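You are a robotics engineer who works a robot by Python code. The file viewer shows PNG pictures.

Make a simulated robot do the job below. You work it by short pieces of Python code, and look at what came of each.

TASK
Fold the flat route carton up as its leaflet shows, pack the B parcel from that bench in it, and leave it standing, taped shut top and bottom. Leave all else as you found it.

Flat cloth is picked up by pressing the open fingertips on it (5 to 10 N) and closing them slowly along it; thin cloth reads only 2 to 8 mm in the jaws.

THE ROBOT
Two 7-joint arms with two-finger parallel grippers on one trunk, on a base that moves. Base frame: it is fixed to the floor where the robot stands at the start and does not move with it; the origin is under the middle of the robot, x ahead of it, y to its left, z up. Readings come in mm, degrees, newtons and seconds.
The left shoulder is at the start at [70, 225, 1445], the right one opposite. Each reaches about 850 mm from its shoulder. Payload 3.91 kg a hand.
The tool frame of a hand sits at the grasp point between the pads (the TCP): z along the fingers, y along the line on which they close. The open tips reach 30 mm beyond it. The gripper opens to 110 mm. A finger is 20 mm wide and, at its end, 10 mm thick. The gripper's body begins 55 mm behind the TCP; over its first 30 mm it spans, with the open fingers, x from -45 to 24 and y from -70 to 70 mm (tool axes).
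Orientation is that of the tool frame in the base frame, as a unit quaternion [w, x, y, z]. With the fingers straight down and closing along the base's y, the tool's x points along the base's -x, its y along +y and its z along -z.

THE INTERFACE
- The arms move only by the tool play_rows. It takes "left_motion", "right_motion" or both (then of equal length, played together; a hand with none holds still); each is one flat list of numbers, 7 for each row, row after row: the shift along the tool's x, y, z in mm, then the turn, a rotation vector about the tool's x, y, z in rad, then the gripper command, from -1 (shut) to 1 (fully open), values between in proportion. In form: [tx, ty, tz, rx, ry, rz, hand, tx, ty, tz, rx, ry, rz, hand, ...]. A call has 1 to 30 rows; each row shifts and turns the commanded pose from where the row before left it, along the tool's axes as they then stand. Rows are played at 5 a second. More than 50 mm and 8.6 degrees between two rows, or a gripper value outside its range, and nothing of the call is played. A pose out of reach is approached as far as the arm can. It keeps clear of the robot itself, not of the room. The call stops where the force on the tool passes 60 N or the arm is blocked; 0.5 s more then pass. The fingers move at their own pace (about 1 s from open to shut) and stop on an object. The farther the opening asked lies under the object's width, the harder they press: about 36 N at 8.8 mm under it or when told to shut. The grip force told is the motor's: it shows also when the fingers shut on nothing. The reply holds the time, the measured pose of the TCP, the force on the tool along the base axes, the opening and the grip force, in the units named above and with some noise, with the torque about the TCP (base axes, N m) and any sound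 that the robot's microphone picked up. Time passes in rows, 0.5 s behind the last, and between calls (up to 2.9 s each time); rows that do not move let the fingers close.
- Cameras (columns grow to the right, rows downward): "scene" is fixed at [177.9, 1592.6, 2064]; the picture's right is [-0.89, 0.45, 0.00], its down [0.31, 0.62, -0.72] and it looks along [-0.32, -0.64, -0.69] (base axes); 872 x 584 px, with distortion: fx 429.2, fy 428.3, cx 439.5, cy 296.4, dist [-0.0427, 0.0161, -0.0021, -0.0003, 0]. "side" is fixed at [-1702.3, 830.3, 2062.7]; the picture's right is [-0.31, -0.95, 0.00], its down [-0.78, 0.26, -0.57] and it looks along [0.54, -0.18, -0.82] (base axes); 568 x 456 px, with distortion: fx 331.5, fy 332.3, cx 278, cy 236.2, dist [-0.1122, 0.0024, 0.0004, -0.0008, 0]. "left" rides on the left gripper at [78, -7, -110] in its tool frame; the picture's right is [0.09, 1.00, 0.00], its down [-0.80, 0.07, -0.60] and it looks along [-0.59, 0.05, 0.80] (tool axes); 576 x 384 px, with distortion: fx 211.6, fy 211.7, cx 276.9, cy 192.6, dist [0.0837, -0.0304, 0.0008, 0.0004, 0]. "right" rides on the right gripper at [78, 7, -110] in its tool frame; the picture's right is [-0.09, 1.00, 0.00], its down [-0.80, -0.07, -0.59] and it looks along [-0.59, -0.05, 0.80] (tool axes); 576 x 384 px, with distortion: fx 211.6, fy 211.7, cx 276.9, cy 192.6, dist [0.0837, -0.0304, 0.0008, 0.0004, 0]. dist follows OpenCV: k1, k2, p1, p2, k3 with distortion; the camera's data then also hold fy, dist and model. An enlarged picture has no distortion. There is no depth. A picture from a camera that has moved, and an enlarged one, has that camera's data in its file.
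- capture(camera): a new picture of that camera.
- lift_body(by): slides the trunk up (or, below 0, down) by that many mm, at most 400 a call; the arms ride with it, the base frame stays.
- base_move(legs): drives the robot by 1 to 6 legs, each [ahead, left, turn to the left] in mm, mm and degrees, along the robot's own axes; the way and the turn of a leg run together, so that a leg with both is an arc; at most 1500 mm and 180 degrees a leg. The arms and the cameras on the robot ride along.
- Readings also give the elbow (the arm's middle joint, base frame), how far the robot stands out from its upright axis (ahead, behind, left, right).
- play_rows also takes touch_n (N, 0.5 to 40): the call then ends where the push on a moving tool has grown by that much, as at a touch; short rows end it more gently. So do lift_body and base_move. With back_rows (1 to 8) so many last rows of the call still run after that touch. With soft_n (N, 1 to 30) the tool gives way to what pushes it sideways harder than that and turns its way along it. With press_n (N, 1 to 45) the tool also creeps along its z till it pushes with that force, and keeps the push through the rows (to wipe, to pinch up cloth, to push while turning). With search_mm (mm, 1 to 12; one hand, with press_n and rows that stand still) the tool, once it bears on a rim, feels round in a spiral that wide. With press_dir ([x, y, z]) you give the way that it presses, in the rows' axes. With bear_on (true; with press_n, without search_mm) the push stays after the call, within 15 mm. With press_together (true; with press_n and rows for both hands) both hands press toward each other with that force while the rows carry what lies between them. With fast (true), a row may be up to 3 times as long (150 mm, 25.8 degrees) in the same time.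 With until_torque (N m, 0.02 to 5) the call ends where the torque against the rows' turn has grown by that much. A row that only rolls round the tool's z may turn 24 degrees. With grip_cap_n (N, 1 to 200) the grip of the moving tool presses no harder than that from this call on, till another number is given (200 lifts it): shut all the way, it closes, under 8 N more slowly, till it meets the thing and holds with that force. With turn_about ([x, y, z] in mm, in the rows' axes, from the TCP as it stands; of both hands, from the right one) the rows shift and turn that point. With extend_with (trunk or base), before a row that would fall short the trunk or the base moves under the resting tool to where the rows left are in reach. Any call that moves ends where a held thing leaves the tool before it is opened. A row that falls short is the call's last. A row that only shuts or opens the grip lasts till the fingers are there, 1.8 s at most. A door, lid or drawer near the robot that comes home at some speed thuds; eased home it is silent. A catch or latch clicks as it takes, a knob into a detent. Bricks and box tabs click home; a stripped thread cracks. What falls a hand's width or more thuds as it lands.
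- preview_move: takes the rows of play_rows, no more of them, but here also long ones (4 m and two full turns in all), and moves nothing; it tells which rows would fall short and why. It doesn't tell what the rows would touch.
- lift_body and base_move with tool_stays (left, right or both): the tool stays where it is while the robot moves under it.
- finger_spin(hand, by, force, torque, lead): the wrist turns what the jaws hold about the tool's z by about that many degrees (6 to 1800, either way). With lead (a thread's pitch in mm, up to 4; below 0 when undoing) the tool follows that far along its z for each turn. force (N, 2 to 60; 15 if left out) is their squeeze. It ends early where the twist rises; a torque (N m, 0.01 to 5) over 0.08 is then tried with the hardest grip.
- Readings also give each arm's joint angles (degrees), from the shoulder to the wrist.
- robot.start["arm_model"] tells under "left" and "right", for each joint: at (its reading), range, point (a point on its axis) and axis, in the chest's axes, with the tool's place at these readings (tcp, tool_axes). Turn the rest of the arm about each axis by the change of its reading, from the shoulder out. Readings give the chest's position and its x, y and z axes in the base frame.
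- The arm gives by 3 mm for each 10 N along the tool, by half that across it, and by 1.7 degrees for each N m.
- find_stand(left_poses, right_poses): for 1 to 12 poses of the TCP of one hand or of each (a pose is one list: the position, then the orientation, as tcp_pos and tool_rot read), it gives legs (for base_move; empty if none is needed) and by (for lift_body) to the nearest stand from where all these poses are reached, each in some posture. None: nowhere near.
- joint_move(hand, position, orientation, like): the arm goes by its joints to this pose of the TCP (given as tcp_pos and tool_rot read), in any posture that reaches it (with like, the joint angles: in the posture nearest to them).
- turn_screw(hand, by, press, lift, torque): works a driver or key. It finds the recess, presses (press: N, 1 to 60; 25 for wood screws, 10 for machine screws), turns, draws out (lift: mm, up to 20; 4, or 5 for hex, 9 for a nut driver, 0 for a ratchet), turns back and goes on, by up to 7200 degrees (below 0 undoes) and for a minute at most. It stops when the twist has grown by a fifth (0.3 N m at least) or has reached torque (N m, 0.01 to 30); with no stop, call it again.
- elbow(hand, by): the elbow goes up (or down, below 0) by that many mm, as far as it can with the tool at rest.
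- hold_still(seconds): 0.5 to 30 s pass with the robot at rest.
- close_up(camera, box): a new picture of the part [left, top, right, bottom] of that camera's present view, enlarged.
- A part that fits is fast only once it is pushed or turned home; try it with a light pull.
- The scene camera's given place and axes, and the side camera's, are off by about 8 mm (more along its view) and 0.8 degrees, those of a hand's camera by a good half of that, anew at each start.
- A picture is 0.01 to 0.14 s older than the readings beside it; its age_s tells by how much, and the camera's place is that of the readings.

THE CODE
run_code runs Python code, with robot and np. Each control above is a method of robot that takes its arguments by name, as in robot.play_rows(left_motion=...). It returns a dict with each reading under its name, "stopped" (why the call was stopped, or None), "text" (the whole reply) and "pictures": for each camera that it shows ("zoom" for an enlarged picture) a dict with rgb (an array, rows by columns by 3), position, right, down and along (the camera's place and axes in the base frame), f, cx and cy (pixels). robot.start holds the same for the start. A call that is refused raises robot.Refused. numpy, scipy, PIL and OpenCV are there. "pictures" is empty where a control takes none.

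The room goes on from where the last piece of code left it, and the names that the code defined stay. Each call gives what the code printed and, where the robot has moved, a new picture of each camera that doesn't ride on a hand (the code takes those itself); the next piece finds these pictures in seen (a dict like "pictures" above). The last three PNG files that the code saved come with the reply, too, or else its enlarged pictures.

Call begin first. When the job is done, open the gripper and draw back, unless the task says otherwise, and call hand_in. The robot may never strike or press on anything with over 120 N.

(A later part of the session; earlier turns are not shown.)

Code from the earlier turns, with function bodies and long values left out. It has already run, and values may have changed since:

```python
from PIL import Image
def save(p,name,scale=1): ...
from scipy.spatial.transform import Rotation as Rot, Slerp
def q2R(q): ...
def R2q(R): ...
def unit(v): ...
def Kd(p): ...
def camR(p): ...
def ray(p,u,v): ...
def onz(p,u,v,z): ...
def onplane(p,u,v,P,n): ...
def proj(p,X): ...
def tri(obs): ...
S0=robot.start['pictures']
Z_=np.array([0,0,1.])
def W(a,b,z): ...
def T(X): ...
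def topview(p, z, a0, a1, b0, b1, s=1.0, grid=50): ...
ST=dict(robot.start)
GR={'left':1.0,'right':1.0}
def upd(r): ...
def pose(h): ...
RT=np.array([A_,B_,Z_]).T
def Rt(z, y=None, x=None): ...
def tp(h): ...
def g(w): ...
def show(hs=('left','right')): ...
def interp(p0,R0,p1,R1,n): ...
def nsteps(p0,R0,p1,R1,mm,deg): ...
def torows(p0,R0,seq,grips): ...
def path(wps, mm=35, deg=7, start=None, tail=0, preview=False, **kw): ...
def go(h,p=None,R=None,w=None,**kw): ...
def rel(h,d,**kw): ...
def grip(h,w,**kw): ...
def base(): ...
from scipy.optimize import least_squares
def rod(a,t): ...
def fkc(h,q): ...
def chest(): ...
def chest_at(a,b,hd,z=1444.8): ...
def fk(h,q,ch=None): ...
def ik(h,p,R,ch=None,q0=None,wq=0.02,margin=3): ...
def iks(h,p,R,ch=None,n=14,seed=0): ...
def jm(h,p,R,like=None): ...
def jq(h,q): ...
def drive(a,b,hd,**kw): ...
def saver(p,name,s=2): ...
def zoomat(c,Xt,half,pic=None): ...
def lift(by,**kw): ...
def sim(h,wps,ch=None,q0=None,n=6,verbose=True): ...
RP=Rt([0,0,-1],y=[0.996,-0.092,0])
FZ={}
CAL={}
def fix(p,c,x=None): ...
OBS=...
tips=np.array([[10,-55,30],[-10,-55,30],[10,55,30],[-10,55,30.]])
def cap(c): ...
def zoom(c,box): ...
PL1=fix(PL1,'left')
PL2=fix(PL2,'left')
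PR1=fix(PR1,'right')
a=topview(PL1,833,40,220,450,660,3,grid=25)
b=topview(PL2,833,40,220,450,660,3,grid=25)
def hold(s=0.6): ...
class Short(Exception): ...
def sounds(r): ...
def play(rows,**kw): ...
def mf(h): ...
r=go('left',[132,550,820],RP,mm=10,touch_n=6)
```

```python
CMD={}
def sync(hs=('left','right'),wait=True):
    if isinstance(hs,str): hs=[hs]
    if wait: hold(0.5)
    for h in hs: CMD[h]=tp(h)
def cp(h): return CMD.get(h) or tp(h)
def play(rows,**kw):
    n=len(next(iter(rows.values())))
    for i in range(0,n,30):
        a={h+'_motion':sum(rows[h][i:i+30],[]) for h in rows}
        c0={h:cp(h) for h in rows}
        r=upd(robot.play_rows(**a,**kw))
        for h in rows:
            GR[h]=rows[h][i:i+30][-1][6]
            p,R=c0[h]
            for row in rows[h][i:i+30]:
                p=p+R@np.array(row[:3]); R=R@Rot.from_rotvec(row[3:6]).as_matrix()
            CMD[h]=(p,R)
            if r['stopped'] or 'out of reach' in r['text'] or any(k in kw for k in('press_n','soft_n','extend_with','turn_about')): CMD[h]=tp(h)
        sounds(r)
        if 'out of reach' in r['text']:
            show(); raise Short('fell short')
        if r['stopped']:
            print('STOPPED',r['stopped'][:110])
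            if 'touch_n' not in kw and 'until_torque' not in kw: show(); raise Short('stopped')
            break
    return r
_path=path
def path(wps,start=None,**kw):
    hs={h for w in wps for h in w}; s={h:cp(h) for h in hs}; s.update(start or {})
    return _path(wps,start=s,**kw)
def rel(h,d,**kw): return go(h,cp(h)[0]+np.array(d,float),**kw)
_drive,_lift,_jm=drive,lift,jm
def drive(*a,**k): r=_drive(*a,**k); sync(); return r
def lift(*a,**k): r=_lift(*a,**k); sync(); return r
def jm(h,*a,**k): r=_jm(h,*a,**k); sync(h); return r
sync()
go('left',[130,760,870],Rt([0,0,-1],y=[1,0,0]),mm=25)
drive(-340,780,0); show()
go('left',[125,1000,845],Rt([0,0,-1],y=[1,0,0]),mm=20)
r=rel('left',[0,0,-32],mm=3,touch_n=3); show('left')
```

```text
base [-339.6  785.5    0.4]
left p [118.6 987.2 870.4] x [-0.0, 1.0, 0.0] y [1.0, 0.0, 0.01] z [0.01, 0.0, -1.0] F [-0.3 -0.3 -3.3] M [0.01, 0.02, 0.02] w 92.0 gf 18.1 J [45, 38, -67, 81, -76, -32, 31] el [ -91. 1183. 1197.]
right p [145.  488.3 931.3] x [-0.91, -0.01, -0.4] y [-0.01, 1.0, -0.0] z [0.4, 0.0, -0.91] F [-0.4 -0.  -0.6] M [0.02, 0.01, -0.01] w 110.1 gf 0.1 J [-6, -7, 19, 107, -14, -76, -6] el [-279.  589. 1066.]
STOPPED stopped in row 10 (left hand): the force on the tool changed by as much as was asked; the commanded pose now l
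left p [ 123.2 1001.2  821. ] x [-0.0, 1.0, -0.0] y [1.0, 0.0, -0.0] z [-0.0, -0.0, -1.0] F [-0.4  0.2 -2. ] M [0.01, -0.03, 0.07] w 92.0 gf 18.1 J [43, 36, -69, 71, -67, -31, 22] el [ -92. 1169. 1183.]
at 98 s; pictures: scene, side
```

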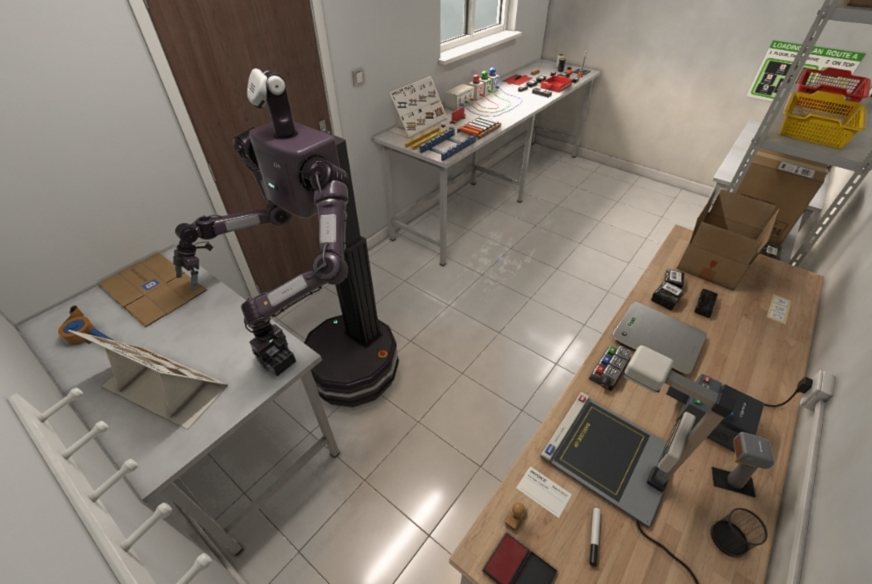

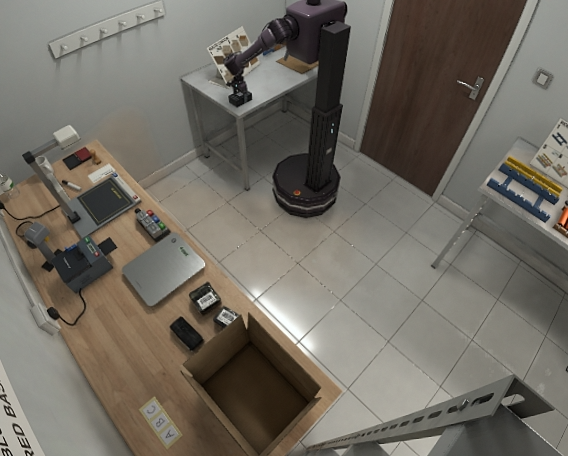

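```python
rel('left',[0,0,-1]); grip('left',110,grip_cap_n=200); rel('left',[0,0,85],mm=20)
PARC=np.array([123,1001.]); 
q,e=ik('left',np.array([130,1000,940.]),Rt([0.3,0,-0.95],y=[0,1,0]),q0=[5,5,-10,100,0,-70,0]); print(q,e)
jq('left',q)
drive(-330,620,0)
RD=Rt([0,0,-1],y=[-1,0,0])
sim('right',[([227,420,880],RD),([227,420,815],RD),([185,670,815],RD)])
go('right',[227,422,860],RD,w=55); show()
pr=cap('right'); Image.fromarray(topview(pr,787,100,350,330,560,3,grid=25)).save('a.png')
```

```text
[ -5.9   1.1  -3.3 108.3   2.1 -84.9   0.9] 0.0023670424203473856
base [-332.9  619.2   -0.1]
right [227. 420. 880.] q [25, 3, 1, 63, -43, -87, -49] err 0.0 el [-113.  381. 1104.] wr [ 227.  420. 1070.]
right [227. 420. 815.] q [28, 6, -9, 49, -35, -73, -51] err 0.0 el [-101.  366. 1112.] wr [ 227.  420. 1005.]
right [185. 670. 815.] q [33, -14, -30, 37, -18, -72, -40] err 0.0 el [ -89.  479. 1133.] wr [ 185.  670. 1005.]
left p [141.1 830.4 939.8] x [-0.95, 0.01, -0.3] y [0.01, 1.0, 0.0] z [0.3, -0.0, -0.95] F [ 0.6 -0.5  0.4] M [0.02, -0.01, 0.0] w 109.9 gf 0.0 J [-7, 1, -2, 109, -2, -85, 4] el [-277.  850. 1063.]
right p [226.5 421.8 860.1] x [-0.0, -1.0, 0.0] y [-1.0, 0.0, 0.0] z [0.0, 0.0, -1.0] F [ 0.1  0.7 -0.3] M [0.0, -0.02, 0.03] w 55.4 gf 0.1 J [25, 4, -2, 60, -43, -83, -46] el [-115.  373. 1102.]
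at 111 s; pictures: scene, side, a.png
```

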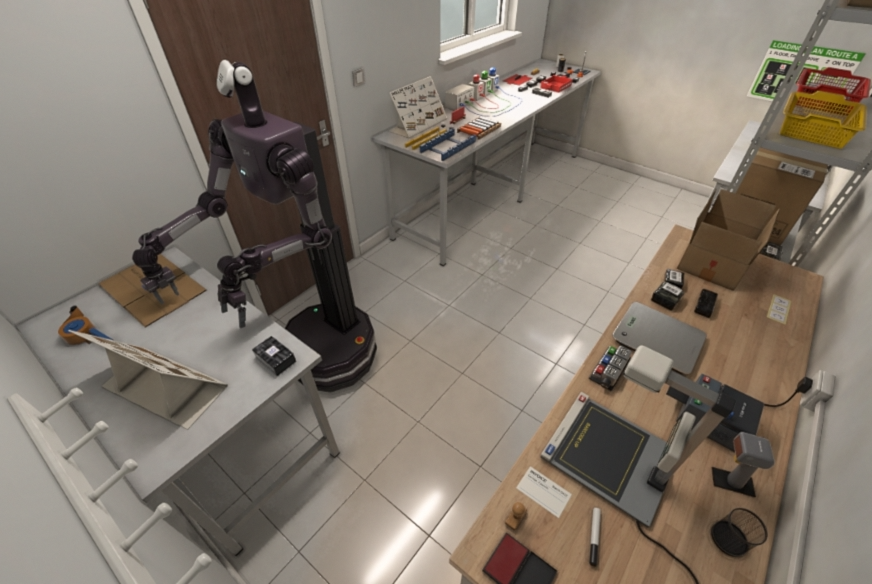

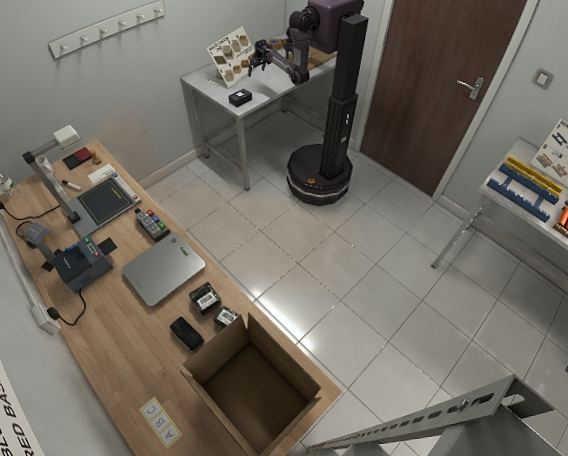

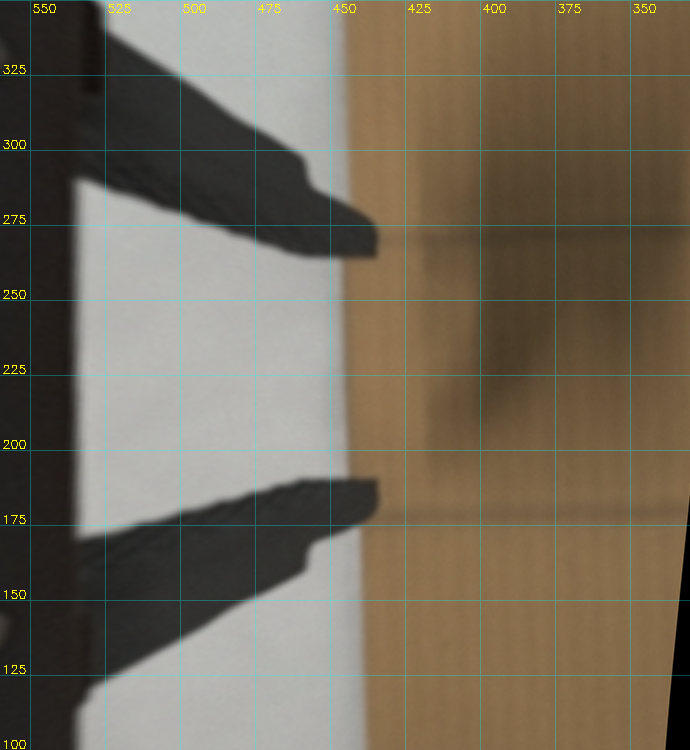

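```python
go('right',[224.5,430,828],RD)
r=rel('right',[0,0,-16],mm=2,touch_n=3); show('right')
r=rel('right',[-10,60,0],mm=6,press_n=6); show('right')
pr=cap('right'); Image.fromarray(topview(pr,787,100,350,380,610,3,grid=25)).save('a.png')
```

```text
STOPPED stopped in row 7 (right hand): the force on the tool changed by as much as was asked; the commanded pose now l
right p [224.7 427.  818.6] x [-0.0, -1.0, 0.0] y [-1.0, 0.0, 0.0] z [0.0, 0.0, -1.0] F [-0.2  0.1  0.1] M [-0.02, -0.01, 0.01] w 55.4 gf 0.2 J [27, 6, -9, 52, -38, -75, -48] el [-102.  365. 1110.]
right p [215.2 486.8 817.1] x [-0.0, -1.0, 0.01] y [-1.0, 0.0, -0.0] z [0.0, -0.01, -1.0] F [ 0.4 -3.3  6. ] M [-0.12, -0.04, 0.03] w 55.4 gf 0.1 J [26, 2, -15, 53, -34, -76, -44] el [-108.  387. 1108.]
at 116 s; pictures: scene, side, a.png
```

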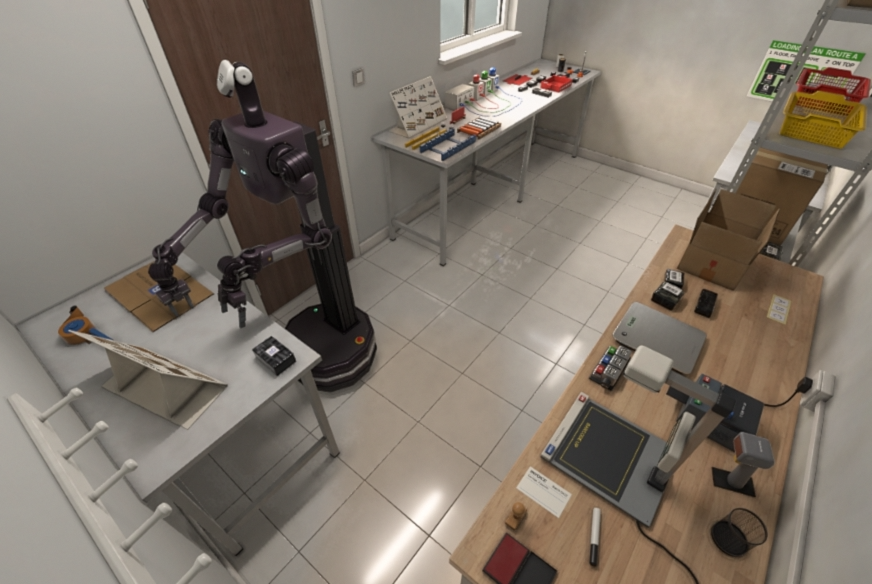

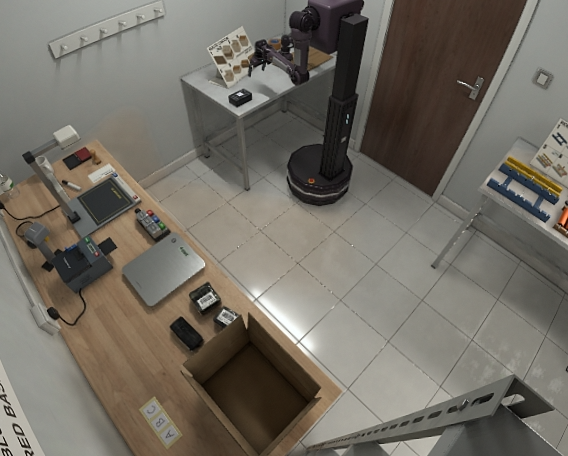

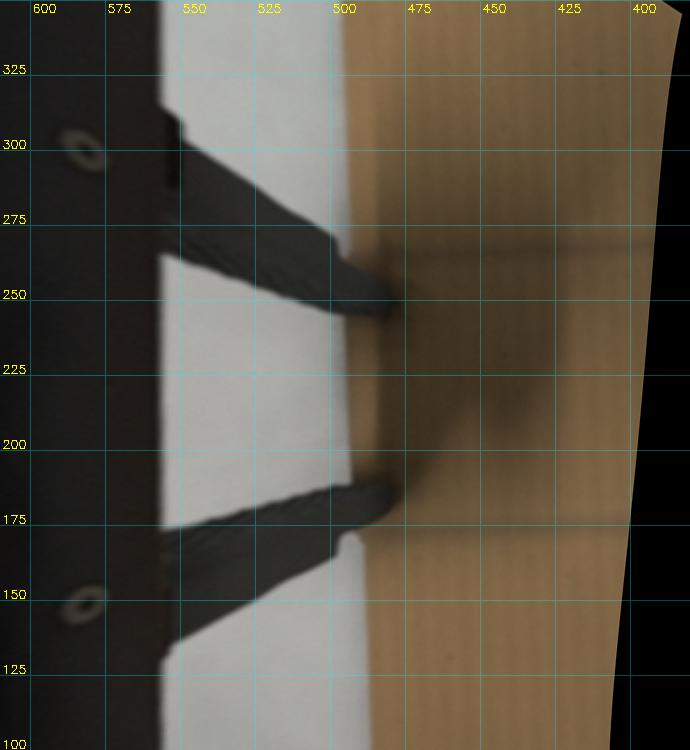

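```python
rel('right',[0,0,6]); rel('right',[5,-10,0]); rel('right',[0,0,-8],mm=2,touch_n=3)
def still(h,n,**kw): return play({h:[[0,0,0,0,0,0,GR[h]]]*n},**kw)
still('right',4,press_n=7)
p,R=cp('right')
r=path([{'right':(p+[-25,110,0],rod([0,0,1],np.radians(-1.5))@R)}],mm=8,press_n=7); show('right')
r=rel('right',[-10,75,0],mm=8,press_n=7); show('right')
rel('right',[0,0,40]); 
go('right',[90,470,970],Rt([0.3,0,-0.95],y=[0,1,0]),w=110); show()
pr=cap('right'); Image.fromarray(topview(pr,788,0,420,200,740,2,grid=25)).save('a.png')
```

```text
STOPPED stopped in row 4 (right hand): the force on the tool changed by as much as was asked; the commanded pose now l
right p [195.  588.8 817.3] x [-0.03, -1.0, 0.01] y [-1.0, 0.03, -0.0] z [0.0, -0.01, -1.0] F [-0.5 -3.4  8.2] M [-0.19, -0.11, -0.07] w 55.4 gf 0.0 J [27, -5, -25, 50, -27, -76, -38] el [-105.  429. 1108.]
  >> the right upper arm leant on something, up to 41 N
  >> hardest press of base, trunk or arm so far: 41 N
right p [185.8 661.8 816.7] x [-0.03, -1.0, 0.01] y [-1.0, 0.03, -0.0] z [0.0, -0.01, -1.0] F [-1.2 -0.9  5.8] M [-0.1, -0.16, -0.07] w 55.3 gf 0.1 J [32, -13, -31, 41, -21, -73, -35] el [ -89.  469. 1128.]
  >> the right upper arm leant on something, up to 53 N
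  >> hardest press of base, trunk or arm so far: 53 N
  >> hardest press of base, trunk or arm so far: 53 N
left p [140.4 829.9 939.9] x [-0.95, 0.01, -0.3] y [0.01, 1.0, 0.0] z [0.3, -0.0, -0.95] F [0.1 0.4 0.7] M [0.04, 0.0, 0.01] w 109.9 gf 0.0 J [-7, 1, -2, 109, -2, -85, 4] el [-275.  850. 1063.]
right p [ 93.  470.8 966.7] x [-0.95, -0.0, -0.3] y [-0.01, 1.0, 0.0] z [0.3, 0.01, -0.95] F [-0.1  0.8  0. ] M [0.02, -0.05, -0.04] w 109.6 gf 0.1 J [-11, 9, -17, 119, 1, -89, 18] el [-300.  352. 1069.]
at 130 s; hardest press of base, trunk or arm so far: 53 N; pictures: scene, side, a.png
```

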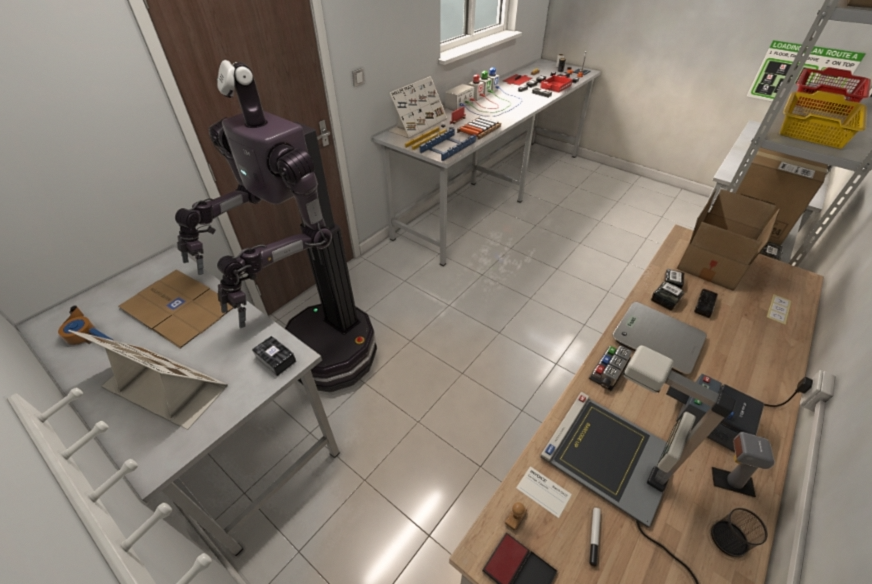

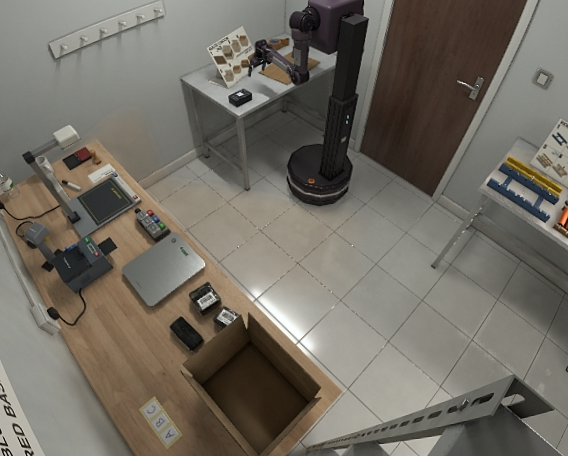

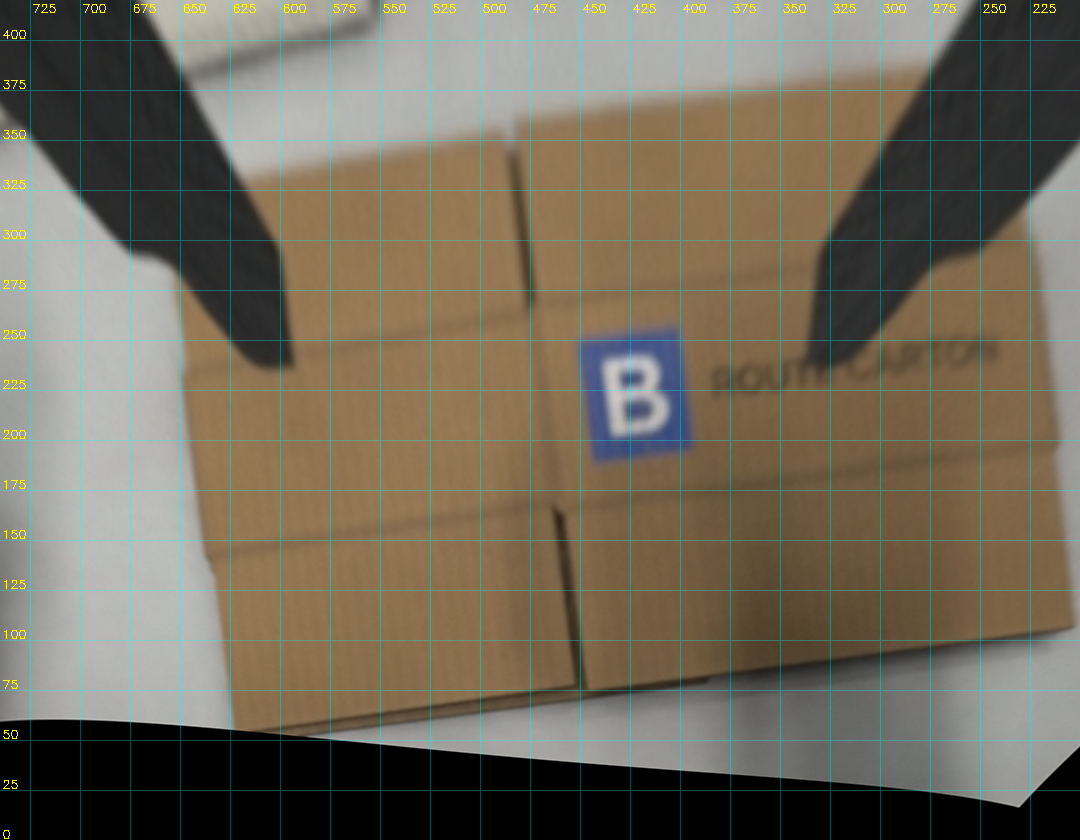

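```python
def sounds(r):
    for l in r['text'].split('\n'):
        key=l.split(':')[0]
        if key not in robot.start and l.strip() and not l.startswith('at ') and 'joints allow' not in l and not l.startswith('stops so far') and 'mean force' not in l and not l.startswith('stopped') and not l.startswith('hardest press'): print('  >>',l)
drive(-330,520,0)
PLf=np.array([188,643.5,0]); PRf=np.array([243,217.,0]); e_=unit(PRf-PLf); n_=np.cross(Z_,e_); print(e_.round(3).tolist(),n_.round(3).tolist(),np.linalg.norm(PRf-PLf))
RLs=Rt([0,0,-1],x=-e_); RRs=Rt([0,0,-1],x=e_)
def zz(p,z): p=np.array(p,float).copy(); p[2]=z; return p
sim('left',[(zz(PLf-e_*16,860),RLs),(zz(PLf-e_*16,812),RLs)])
sim('right',[(zz(PRf+e_*20,860),RRs),(zz(PRf+e_*20,812),RRs),(zz(PRf-e_*40,930),RRs),(zz(PRf-e_*170,985),RRs)])
```

```text
base [-326.1  523.4    0.1]
[0.128, -0.992, 0.0] [0.992, 0.128, -0.0] 430.03168487914934
left [186.  659.4 860. ] q [17, -1, -7, 71, -35, -88, -41] err 0.0 el [-152.  742. 1082.] wr [ 186.  659. 1050.]
left [186.  659.4 812. ] q [19, 2, -13, 62, -31, -78, -41] err 0.0 el [-142.  755. 1086.] wr [ 186.  659. 1002.]
right [245.6 197.2 860. ] q [31, 12, 7, 50, -40, -80, -71] err 0.0 el [ -92.  232. 1122.] wr [ 245.  197. 1050.]
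right [245.6 197.2 812. ] q [34, 14, 1, 37, -32, -69, -75] err 0.0 el [ -79.  228. 1133.] wr [ 246.  197. 1002.]
right [237.9 256.7 930. ] q [27, 2, 14, 68, -43, -97, -68] err 0.0 el [-105.  285. 1105.] wr [ 238.  257. 1120.]
right [221.3 385.6 985. ] q [25, -10, 5, 79, -40, -108, -59] err 0.0 el [-116.  351. 1104.] wr [ 221.  386. 1175.]
at 132 s; hardest press of base, trunk or arm so far: 53 N; pictures: scene, side
```

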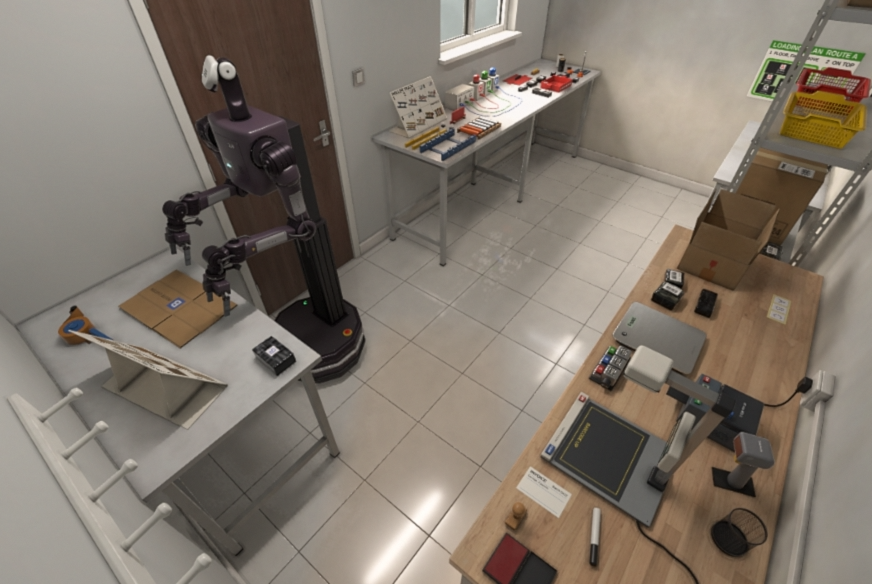

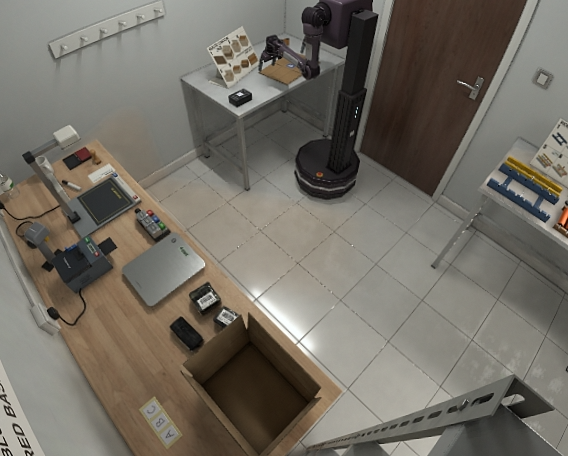

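```python
lift(35); drive(-305,520,0)
path([{'left':(zz(PLf-e_*17,880),RLs,55),'right':(zz(PRf+e_*22,880),RRs,55)}])
path([{'left':(zz(PLf-e_*17,822),RLs),'right':(zz(PRf+e_*22,822),RRs)}],mm=20); sync(); show()
go('left',zz(PLf-e_*15,806),RLs,mm=2,touch_n=2); show('left')
go('right',zz(PRf+e_*22,812),RRs,mm=3,touch_n=2); show('right')
pl=cap('left'); pr=cap('right'); save(pl,'a.png',1.5); save(pr,'b.png',1.5)
```

```text
chest z 1398.5
base [-307.4  523.1    0. ]
left p [184.9 662.5 820.3] x [-0.12, 0.99, -0.0] y [0.99, 0.12, 0.0] z [0.0, -0.0, -1.0] F [ 0.2  0.1 -0.7] M [-0.01, -0.03, -0.01] w 54.9 gf 0.1 J [14, 4, -14, 65, -30, -75, -42] el [-142.  763. 1113.]
right p [245.4 194.1 821.5] x [0.13, -0.99, -0.0] y [-0.99, -0.13, -0.0] z [0.0, 0.0, -1.0] F [ 0.5 -0.7  0. ] M [0.02, 0.01, -0.01] w 55.3 gf 0.0 J [28, 14, 0, 42, -35, -67, -72] el [ -81.  220. 1152.]
STOPPED stopped in row 8 (left hand): the force on the tool changed by as much as was asked; the commanded pose now li
left p [188.1 657.4 809.4] x [-0.12, 0.99, -0.0] y [0.99, 0.12, 0.0] z [0.0, -0.0, -1.0] F [0.8 0.2 0.7] M [-0.01, -0.0, -0.01] w 54.9 gf 0.1 J [16, 4, -16, 61, -28, -73, -42] el [-136.  759. 1115.]
right p [243.  195.8 812.2] x [0.13, -0.99, -0.0] y [-0.99, -0.13, 0.0] z [-0.0, 0.0, -1.0] F [-0.1 -0.3  0.4] M [0.02, 0.01, 0.03] w 55.3 gf 0.0 J [29, 14, -1, 40, -33, -65, -72] el [ -78.  223. 1152.]
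at 146 s; hardest press of base, trunk or arm so far: 53 N; pictures: scene, side, a.png, b.png
```

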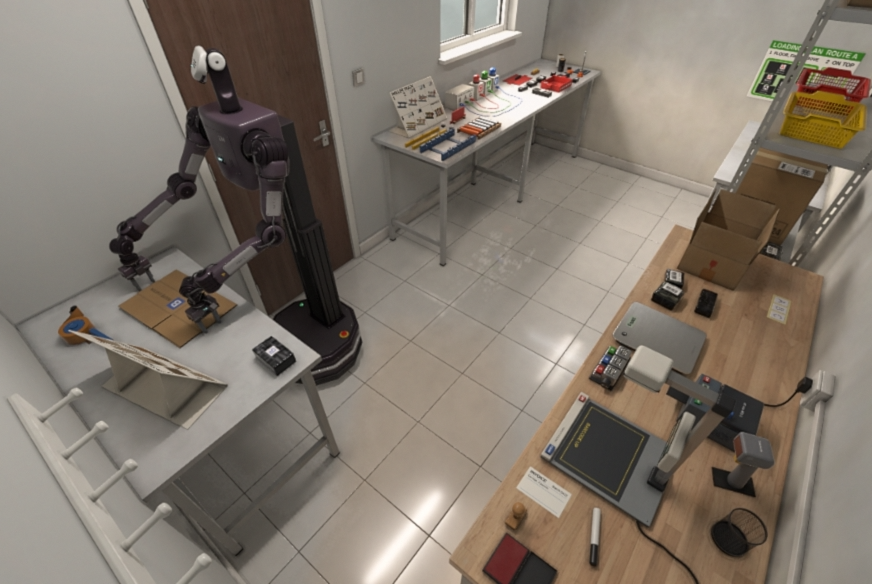

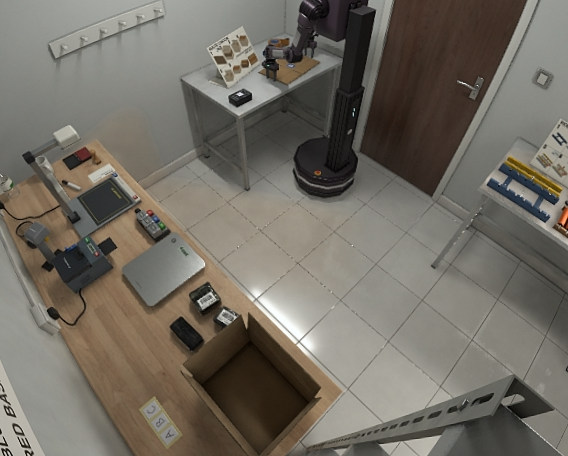

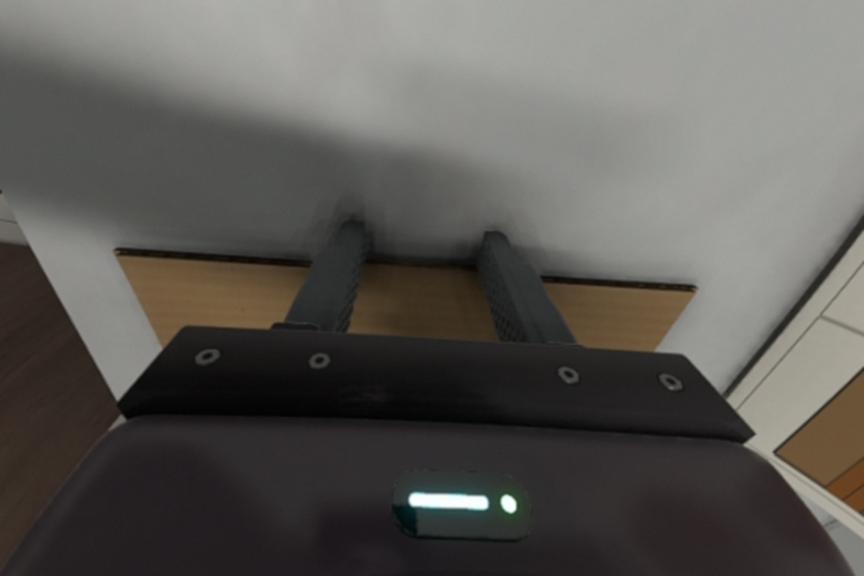

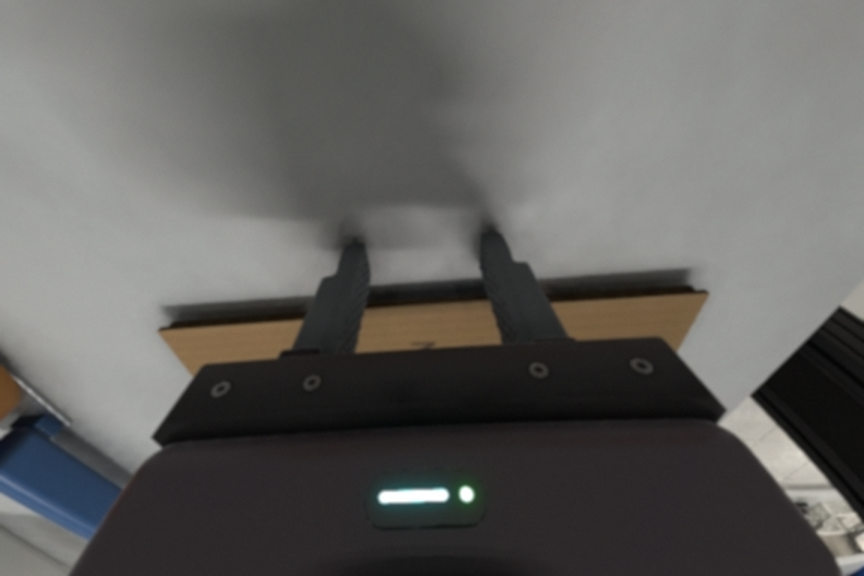

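```python
ZT=780.0
r=go('right',cp('right')[0]-e_*28,RRs,mm=1.5,touch_n=4); hold(); show()
print((tp('right')[0]-tp('left')[0])@e_-20, mf('left'),mf('right'))
def look(Xt,half=45,name='a.png',c='side',s=1.6):
    z=zoomat(c,Xt,half,S0[c] if c in('side','scene') else None); save(z,name,s); return z
look([200,450,800],45,'a.png','side'); look([200,450,800],90,'b.png','scene',1.2)
```

```text
STOPPED stopped in row 14 (right hand): the force on the tool changed by as much as was asked; the commanded pose now 
left p [189.1 658.9 809.4] x [-0.13, 0.99, 0.0] y [0.99, 0.13, 0.0] z [0.0, 0.0, -1.0] F [-0.2  1.5  0.9] M [0.01, -0.0, -0.02] w 54.9 gf 0.1 J [16, 4, -16, 61, -28, -73, -42] el [-137.  761. 1114.]
right p [242.  212.3 812.9] x [0.13, -0.99, 0.0] y [-0.99, -0.13, 0.0] z [-0.0, -0.0, -1.0] F [-0.7  0.2  0. ] M [0.04, 0.01, -0.03] w 55.3 gf 0.0 J [28, 13, -2, 42, -33, -66, -71] el [ -82.  227. 1149.]
429.71170745808377 [-0.3  0.8  0.1] [ 0.2 -0.1  0. ]
at 150 s; hardest press of base, trunk or arm so far: 53 N; pictures: scene, side, a.png, b.png
```

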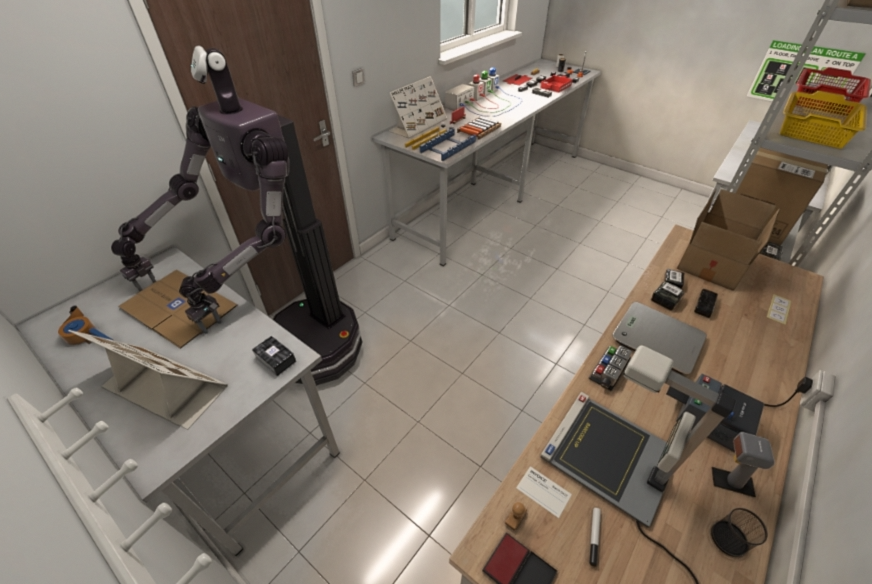

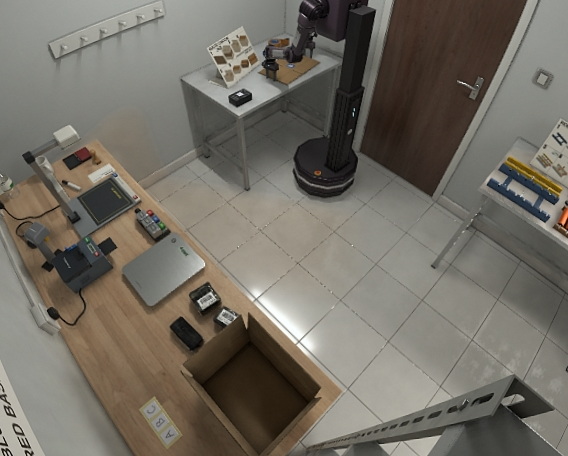

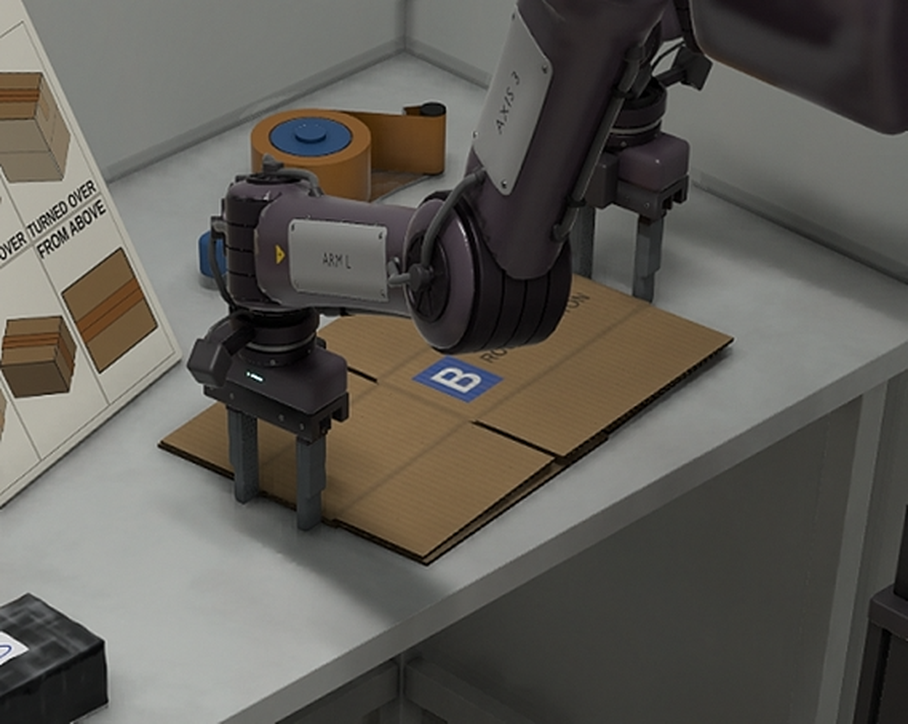

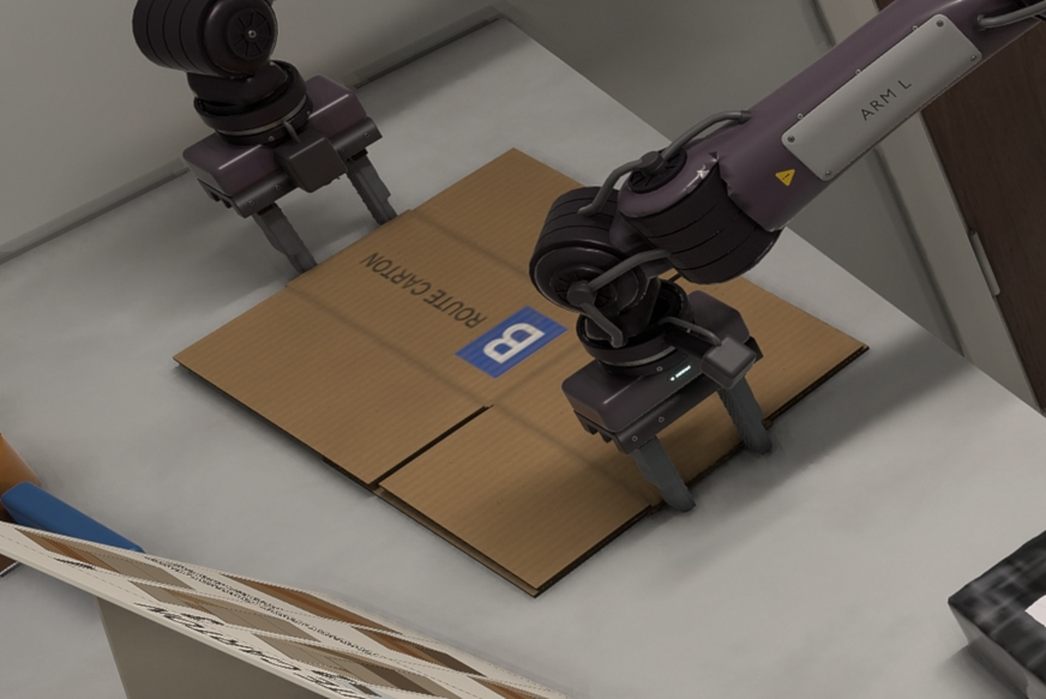

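```python
SS=176.; th0=np.radians(3); P0=cp('right')[0].copy()
def arc(deg,pre=2.0):
    t=np.radians(deg); return P0-e_*(SS*(np.cos(th0)-np.cos(t))+pre)+Z_*SS*(np.sin(t)-np.sin(th0))
def fe(): 
    f=mf('right'); l=mf('left'); return 'R e %.1f z %.1f | L e %.1f z %.1f'%(f@e_,f[2],l@e_,l[2])
for d in (3,6,10,15):
    go('right',arc(d),RRs,mm=3); hold(0.5); print(d,fe(),tp('right')[0]-cp('right')[0])
    if abs(mf('right')@e_)>25: break
look([200,450,800],45,'a.png','side')
```

```text
3 R e 2.6 z -0.5 | L e -2.7 z -0.3 [ 0.  -0.6  1. ]
6 R e 3.4 z -0.6 | L e -3.9 z 0.1 [-0.6 -1.  -0.4]
10 R e 3.9 z -0.2 | L e -4.4 z 0.1 [-2.3 -2.2 -2. ]
15 R e 7.1 z 0.0 | L e -6.6 z 0.6 [ 0.1 -3.   0.3]
at 156 s; hardest press of base, trunk or arm so far: 53 N; pictures: scene, side, a.png
```

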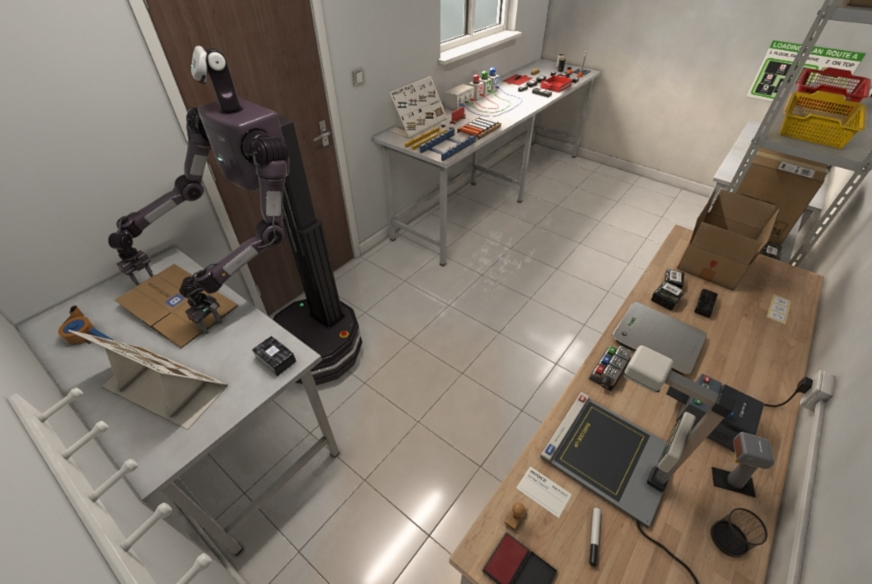

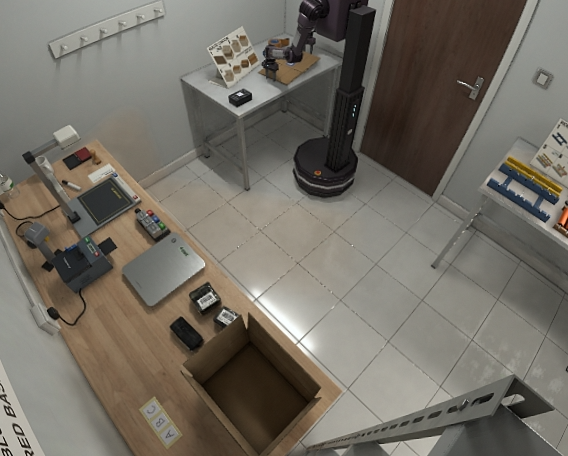

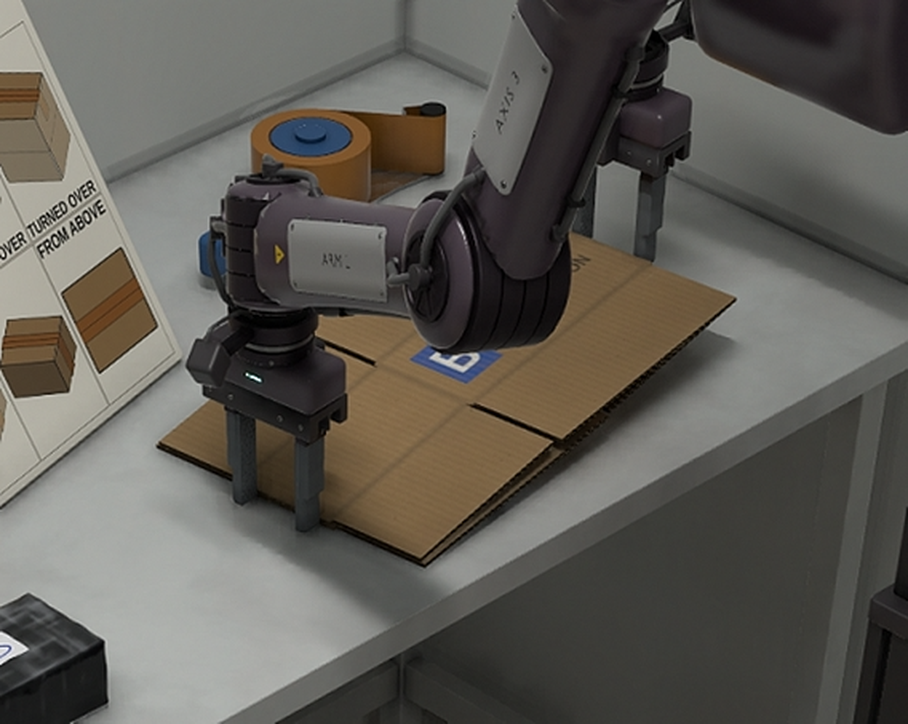

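```python
look(tp('right')[0]-[0,0,30],22,'a.png','scene',1.0)
for pre in (4,6,8,10):
    go('right',arc(15,pre),RRs,mm=1); hold(0.5); print(pre,fe(),tp('right')[0]-cp('right')[0])
    if abs(mf('right')@e_)>20: break
look(tp('right')[0]-[0,0,30],22,'b.png','scene',1.0)
look([200,450,800],45,'c.png','side')
```

```text
4 R e 7.6 z -0.1 | L e -7.0 z 0.9 [-0.9 -2.5 -0.9]
6 R e 8.8 z 0.8 | L e -7.8 z 0.4 [-0.4 -4.1  0.7]
8 R e 10.9 z 1.1 | L e -9.8 z 0.4 [ 0.4 -3.7  0.5]
10 R e 13.1 z 1.5 | L e -11.0 z 1.0 [ 0.5 -6.3  1.1]
at 161 s; hardest press of base, trunk or arm so far: 53 N; pictures: scene, side, a.png, b.png, c.png
```

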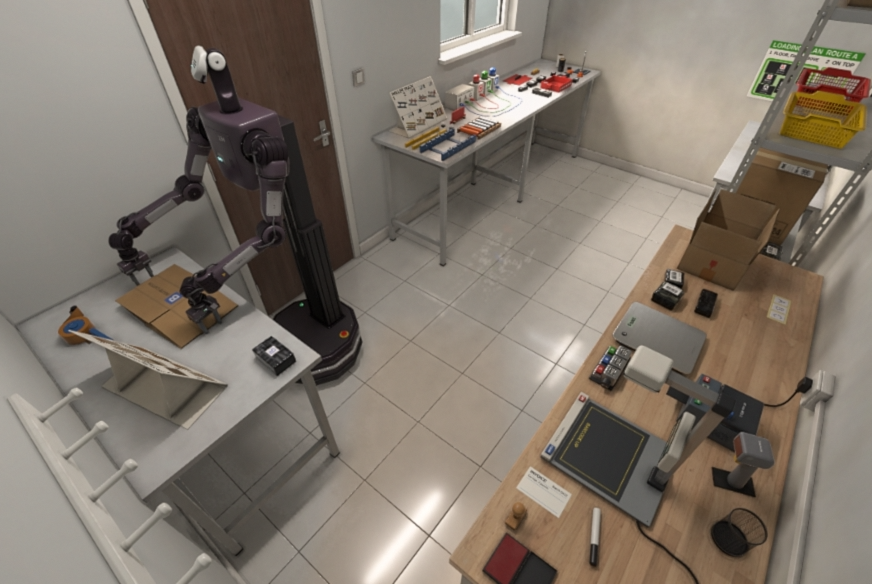

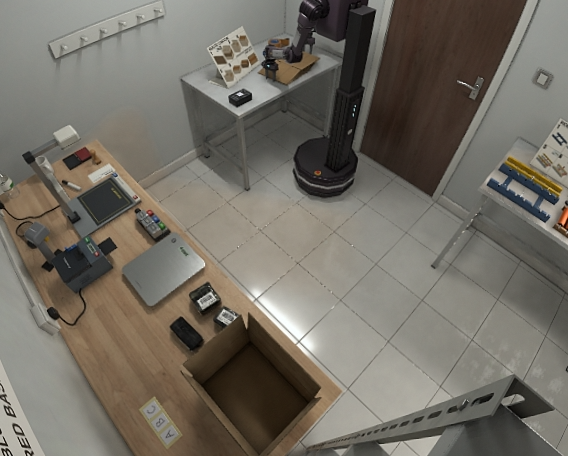

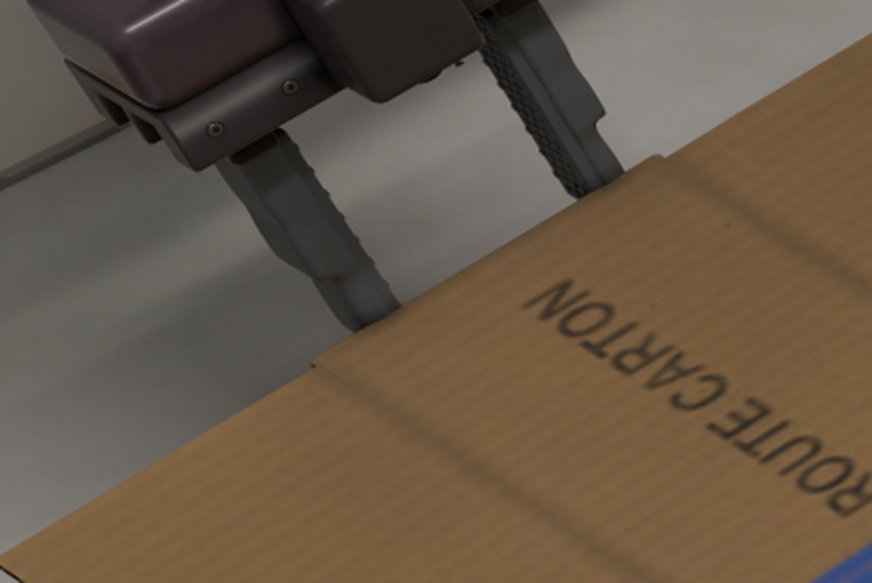

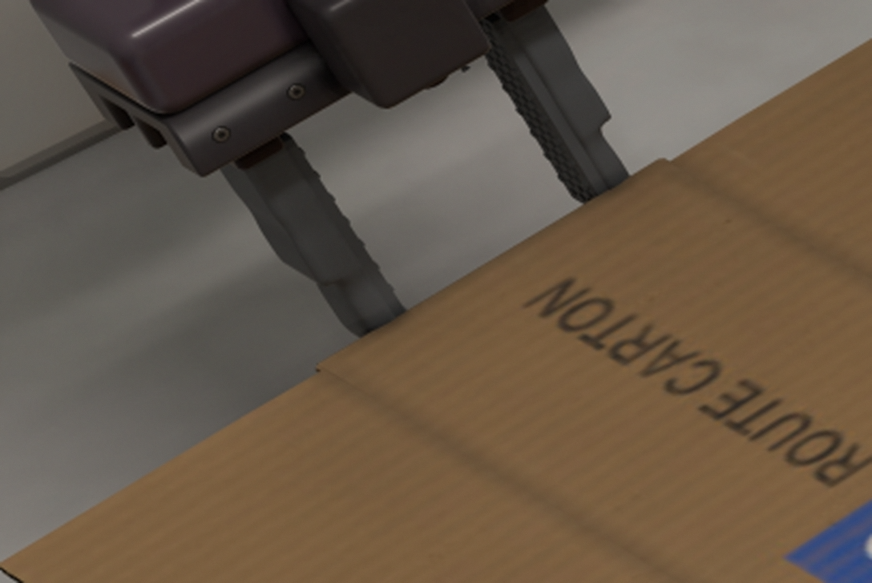

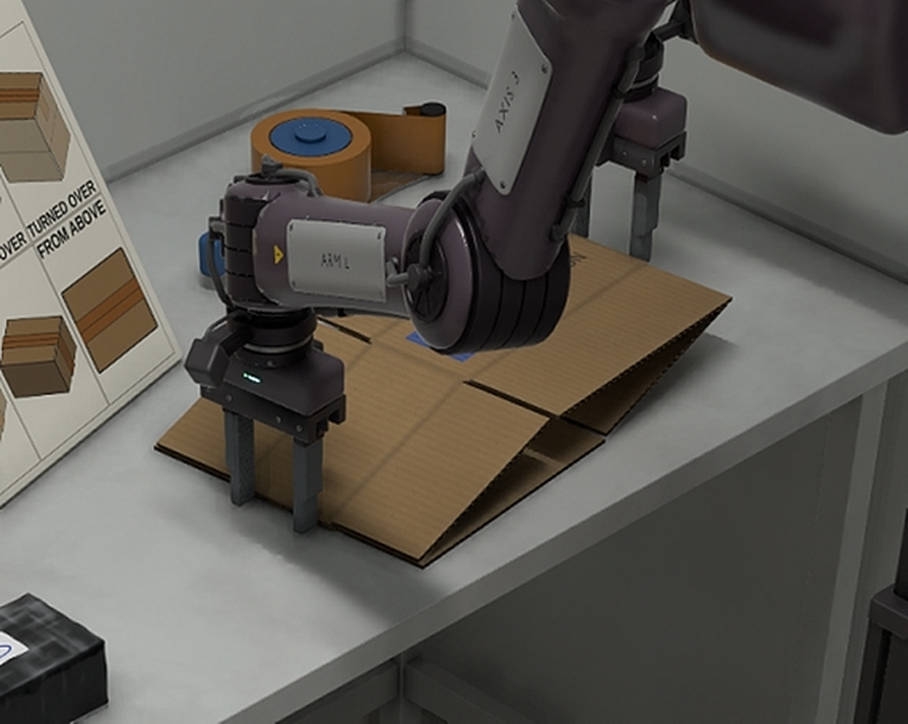

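```python
for d,pre in ((20,9),(26,8),(33,7),(40,6),(47,6)):
    go('right',arc(d,pre),RRs,mm=4); hold(0.5); print(d,pre,fe(),tp('right')[0]-cp('right')[0])
    if abs(mf('right')@e_)>20: break
look([200,450,850],55,'c.png','side'); look([200,450,850],90,'b.png','scene',1.2); show()
```

```text
20 9 R e 12.1 z 1.9 | L e -11.7 z 0.7 [-0.8 -4.8 -0.1]
26 8 R e 11.8 z 2.8 | L e -11.6 z 1.1 [-0.6 -4.   1.7]
33 7 R e 9.8 z 3.8 | L e -11.1 z 0.4 [-0.3 -4.1  2. ]
40 6 R e 11.0 z 6.0 | L e -11.8 z 0.0 [-0.2 -4.2  3. ]
47 6 R e 4.6 z 2.7 | L e -5.9 z -0.2 [-0.3 -0.6  2.1]
left p [188.  661.6 810.4] x [-0.13, 0.99, 0.01] y [0.99, 0.13, -0.0] z [-0.0, 0.01, -1.0] F [-1.1  6.4  0.2] M [0.17, -0.02, -0.01] w 54.8 gf 0.1 J [16, 4, -16, 61, -28, -73, -42] el [-137.  760. 1117.]
right p [233.4 272.4 934.9] x [0.13, -0.99, 0.0] y [-0.99, -0.13, -0.0] z [0.0, -0.0, -1.0] F [ 2.3 -5.2  2.1] M [-0.05, 0.03, 0.02] w 55.3 gf 0.4 J [20, 1, 12, 73, -48, -94, -61] el [-110.  287. 1122.]
at 171 s; hardest press of base, trunk or arm so far: 53 N; pictures: scene, side, c.png, b.png
```

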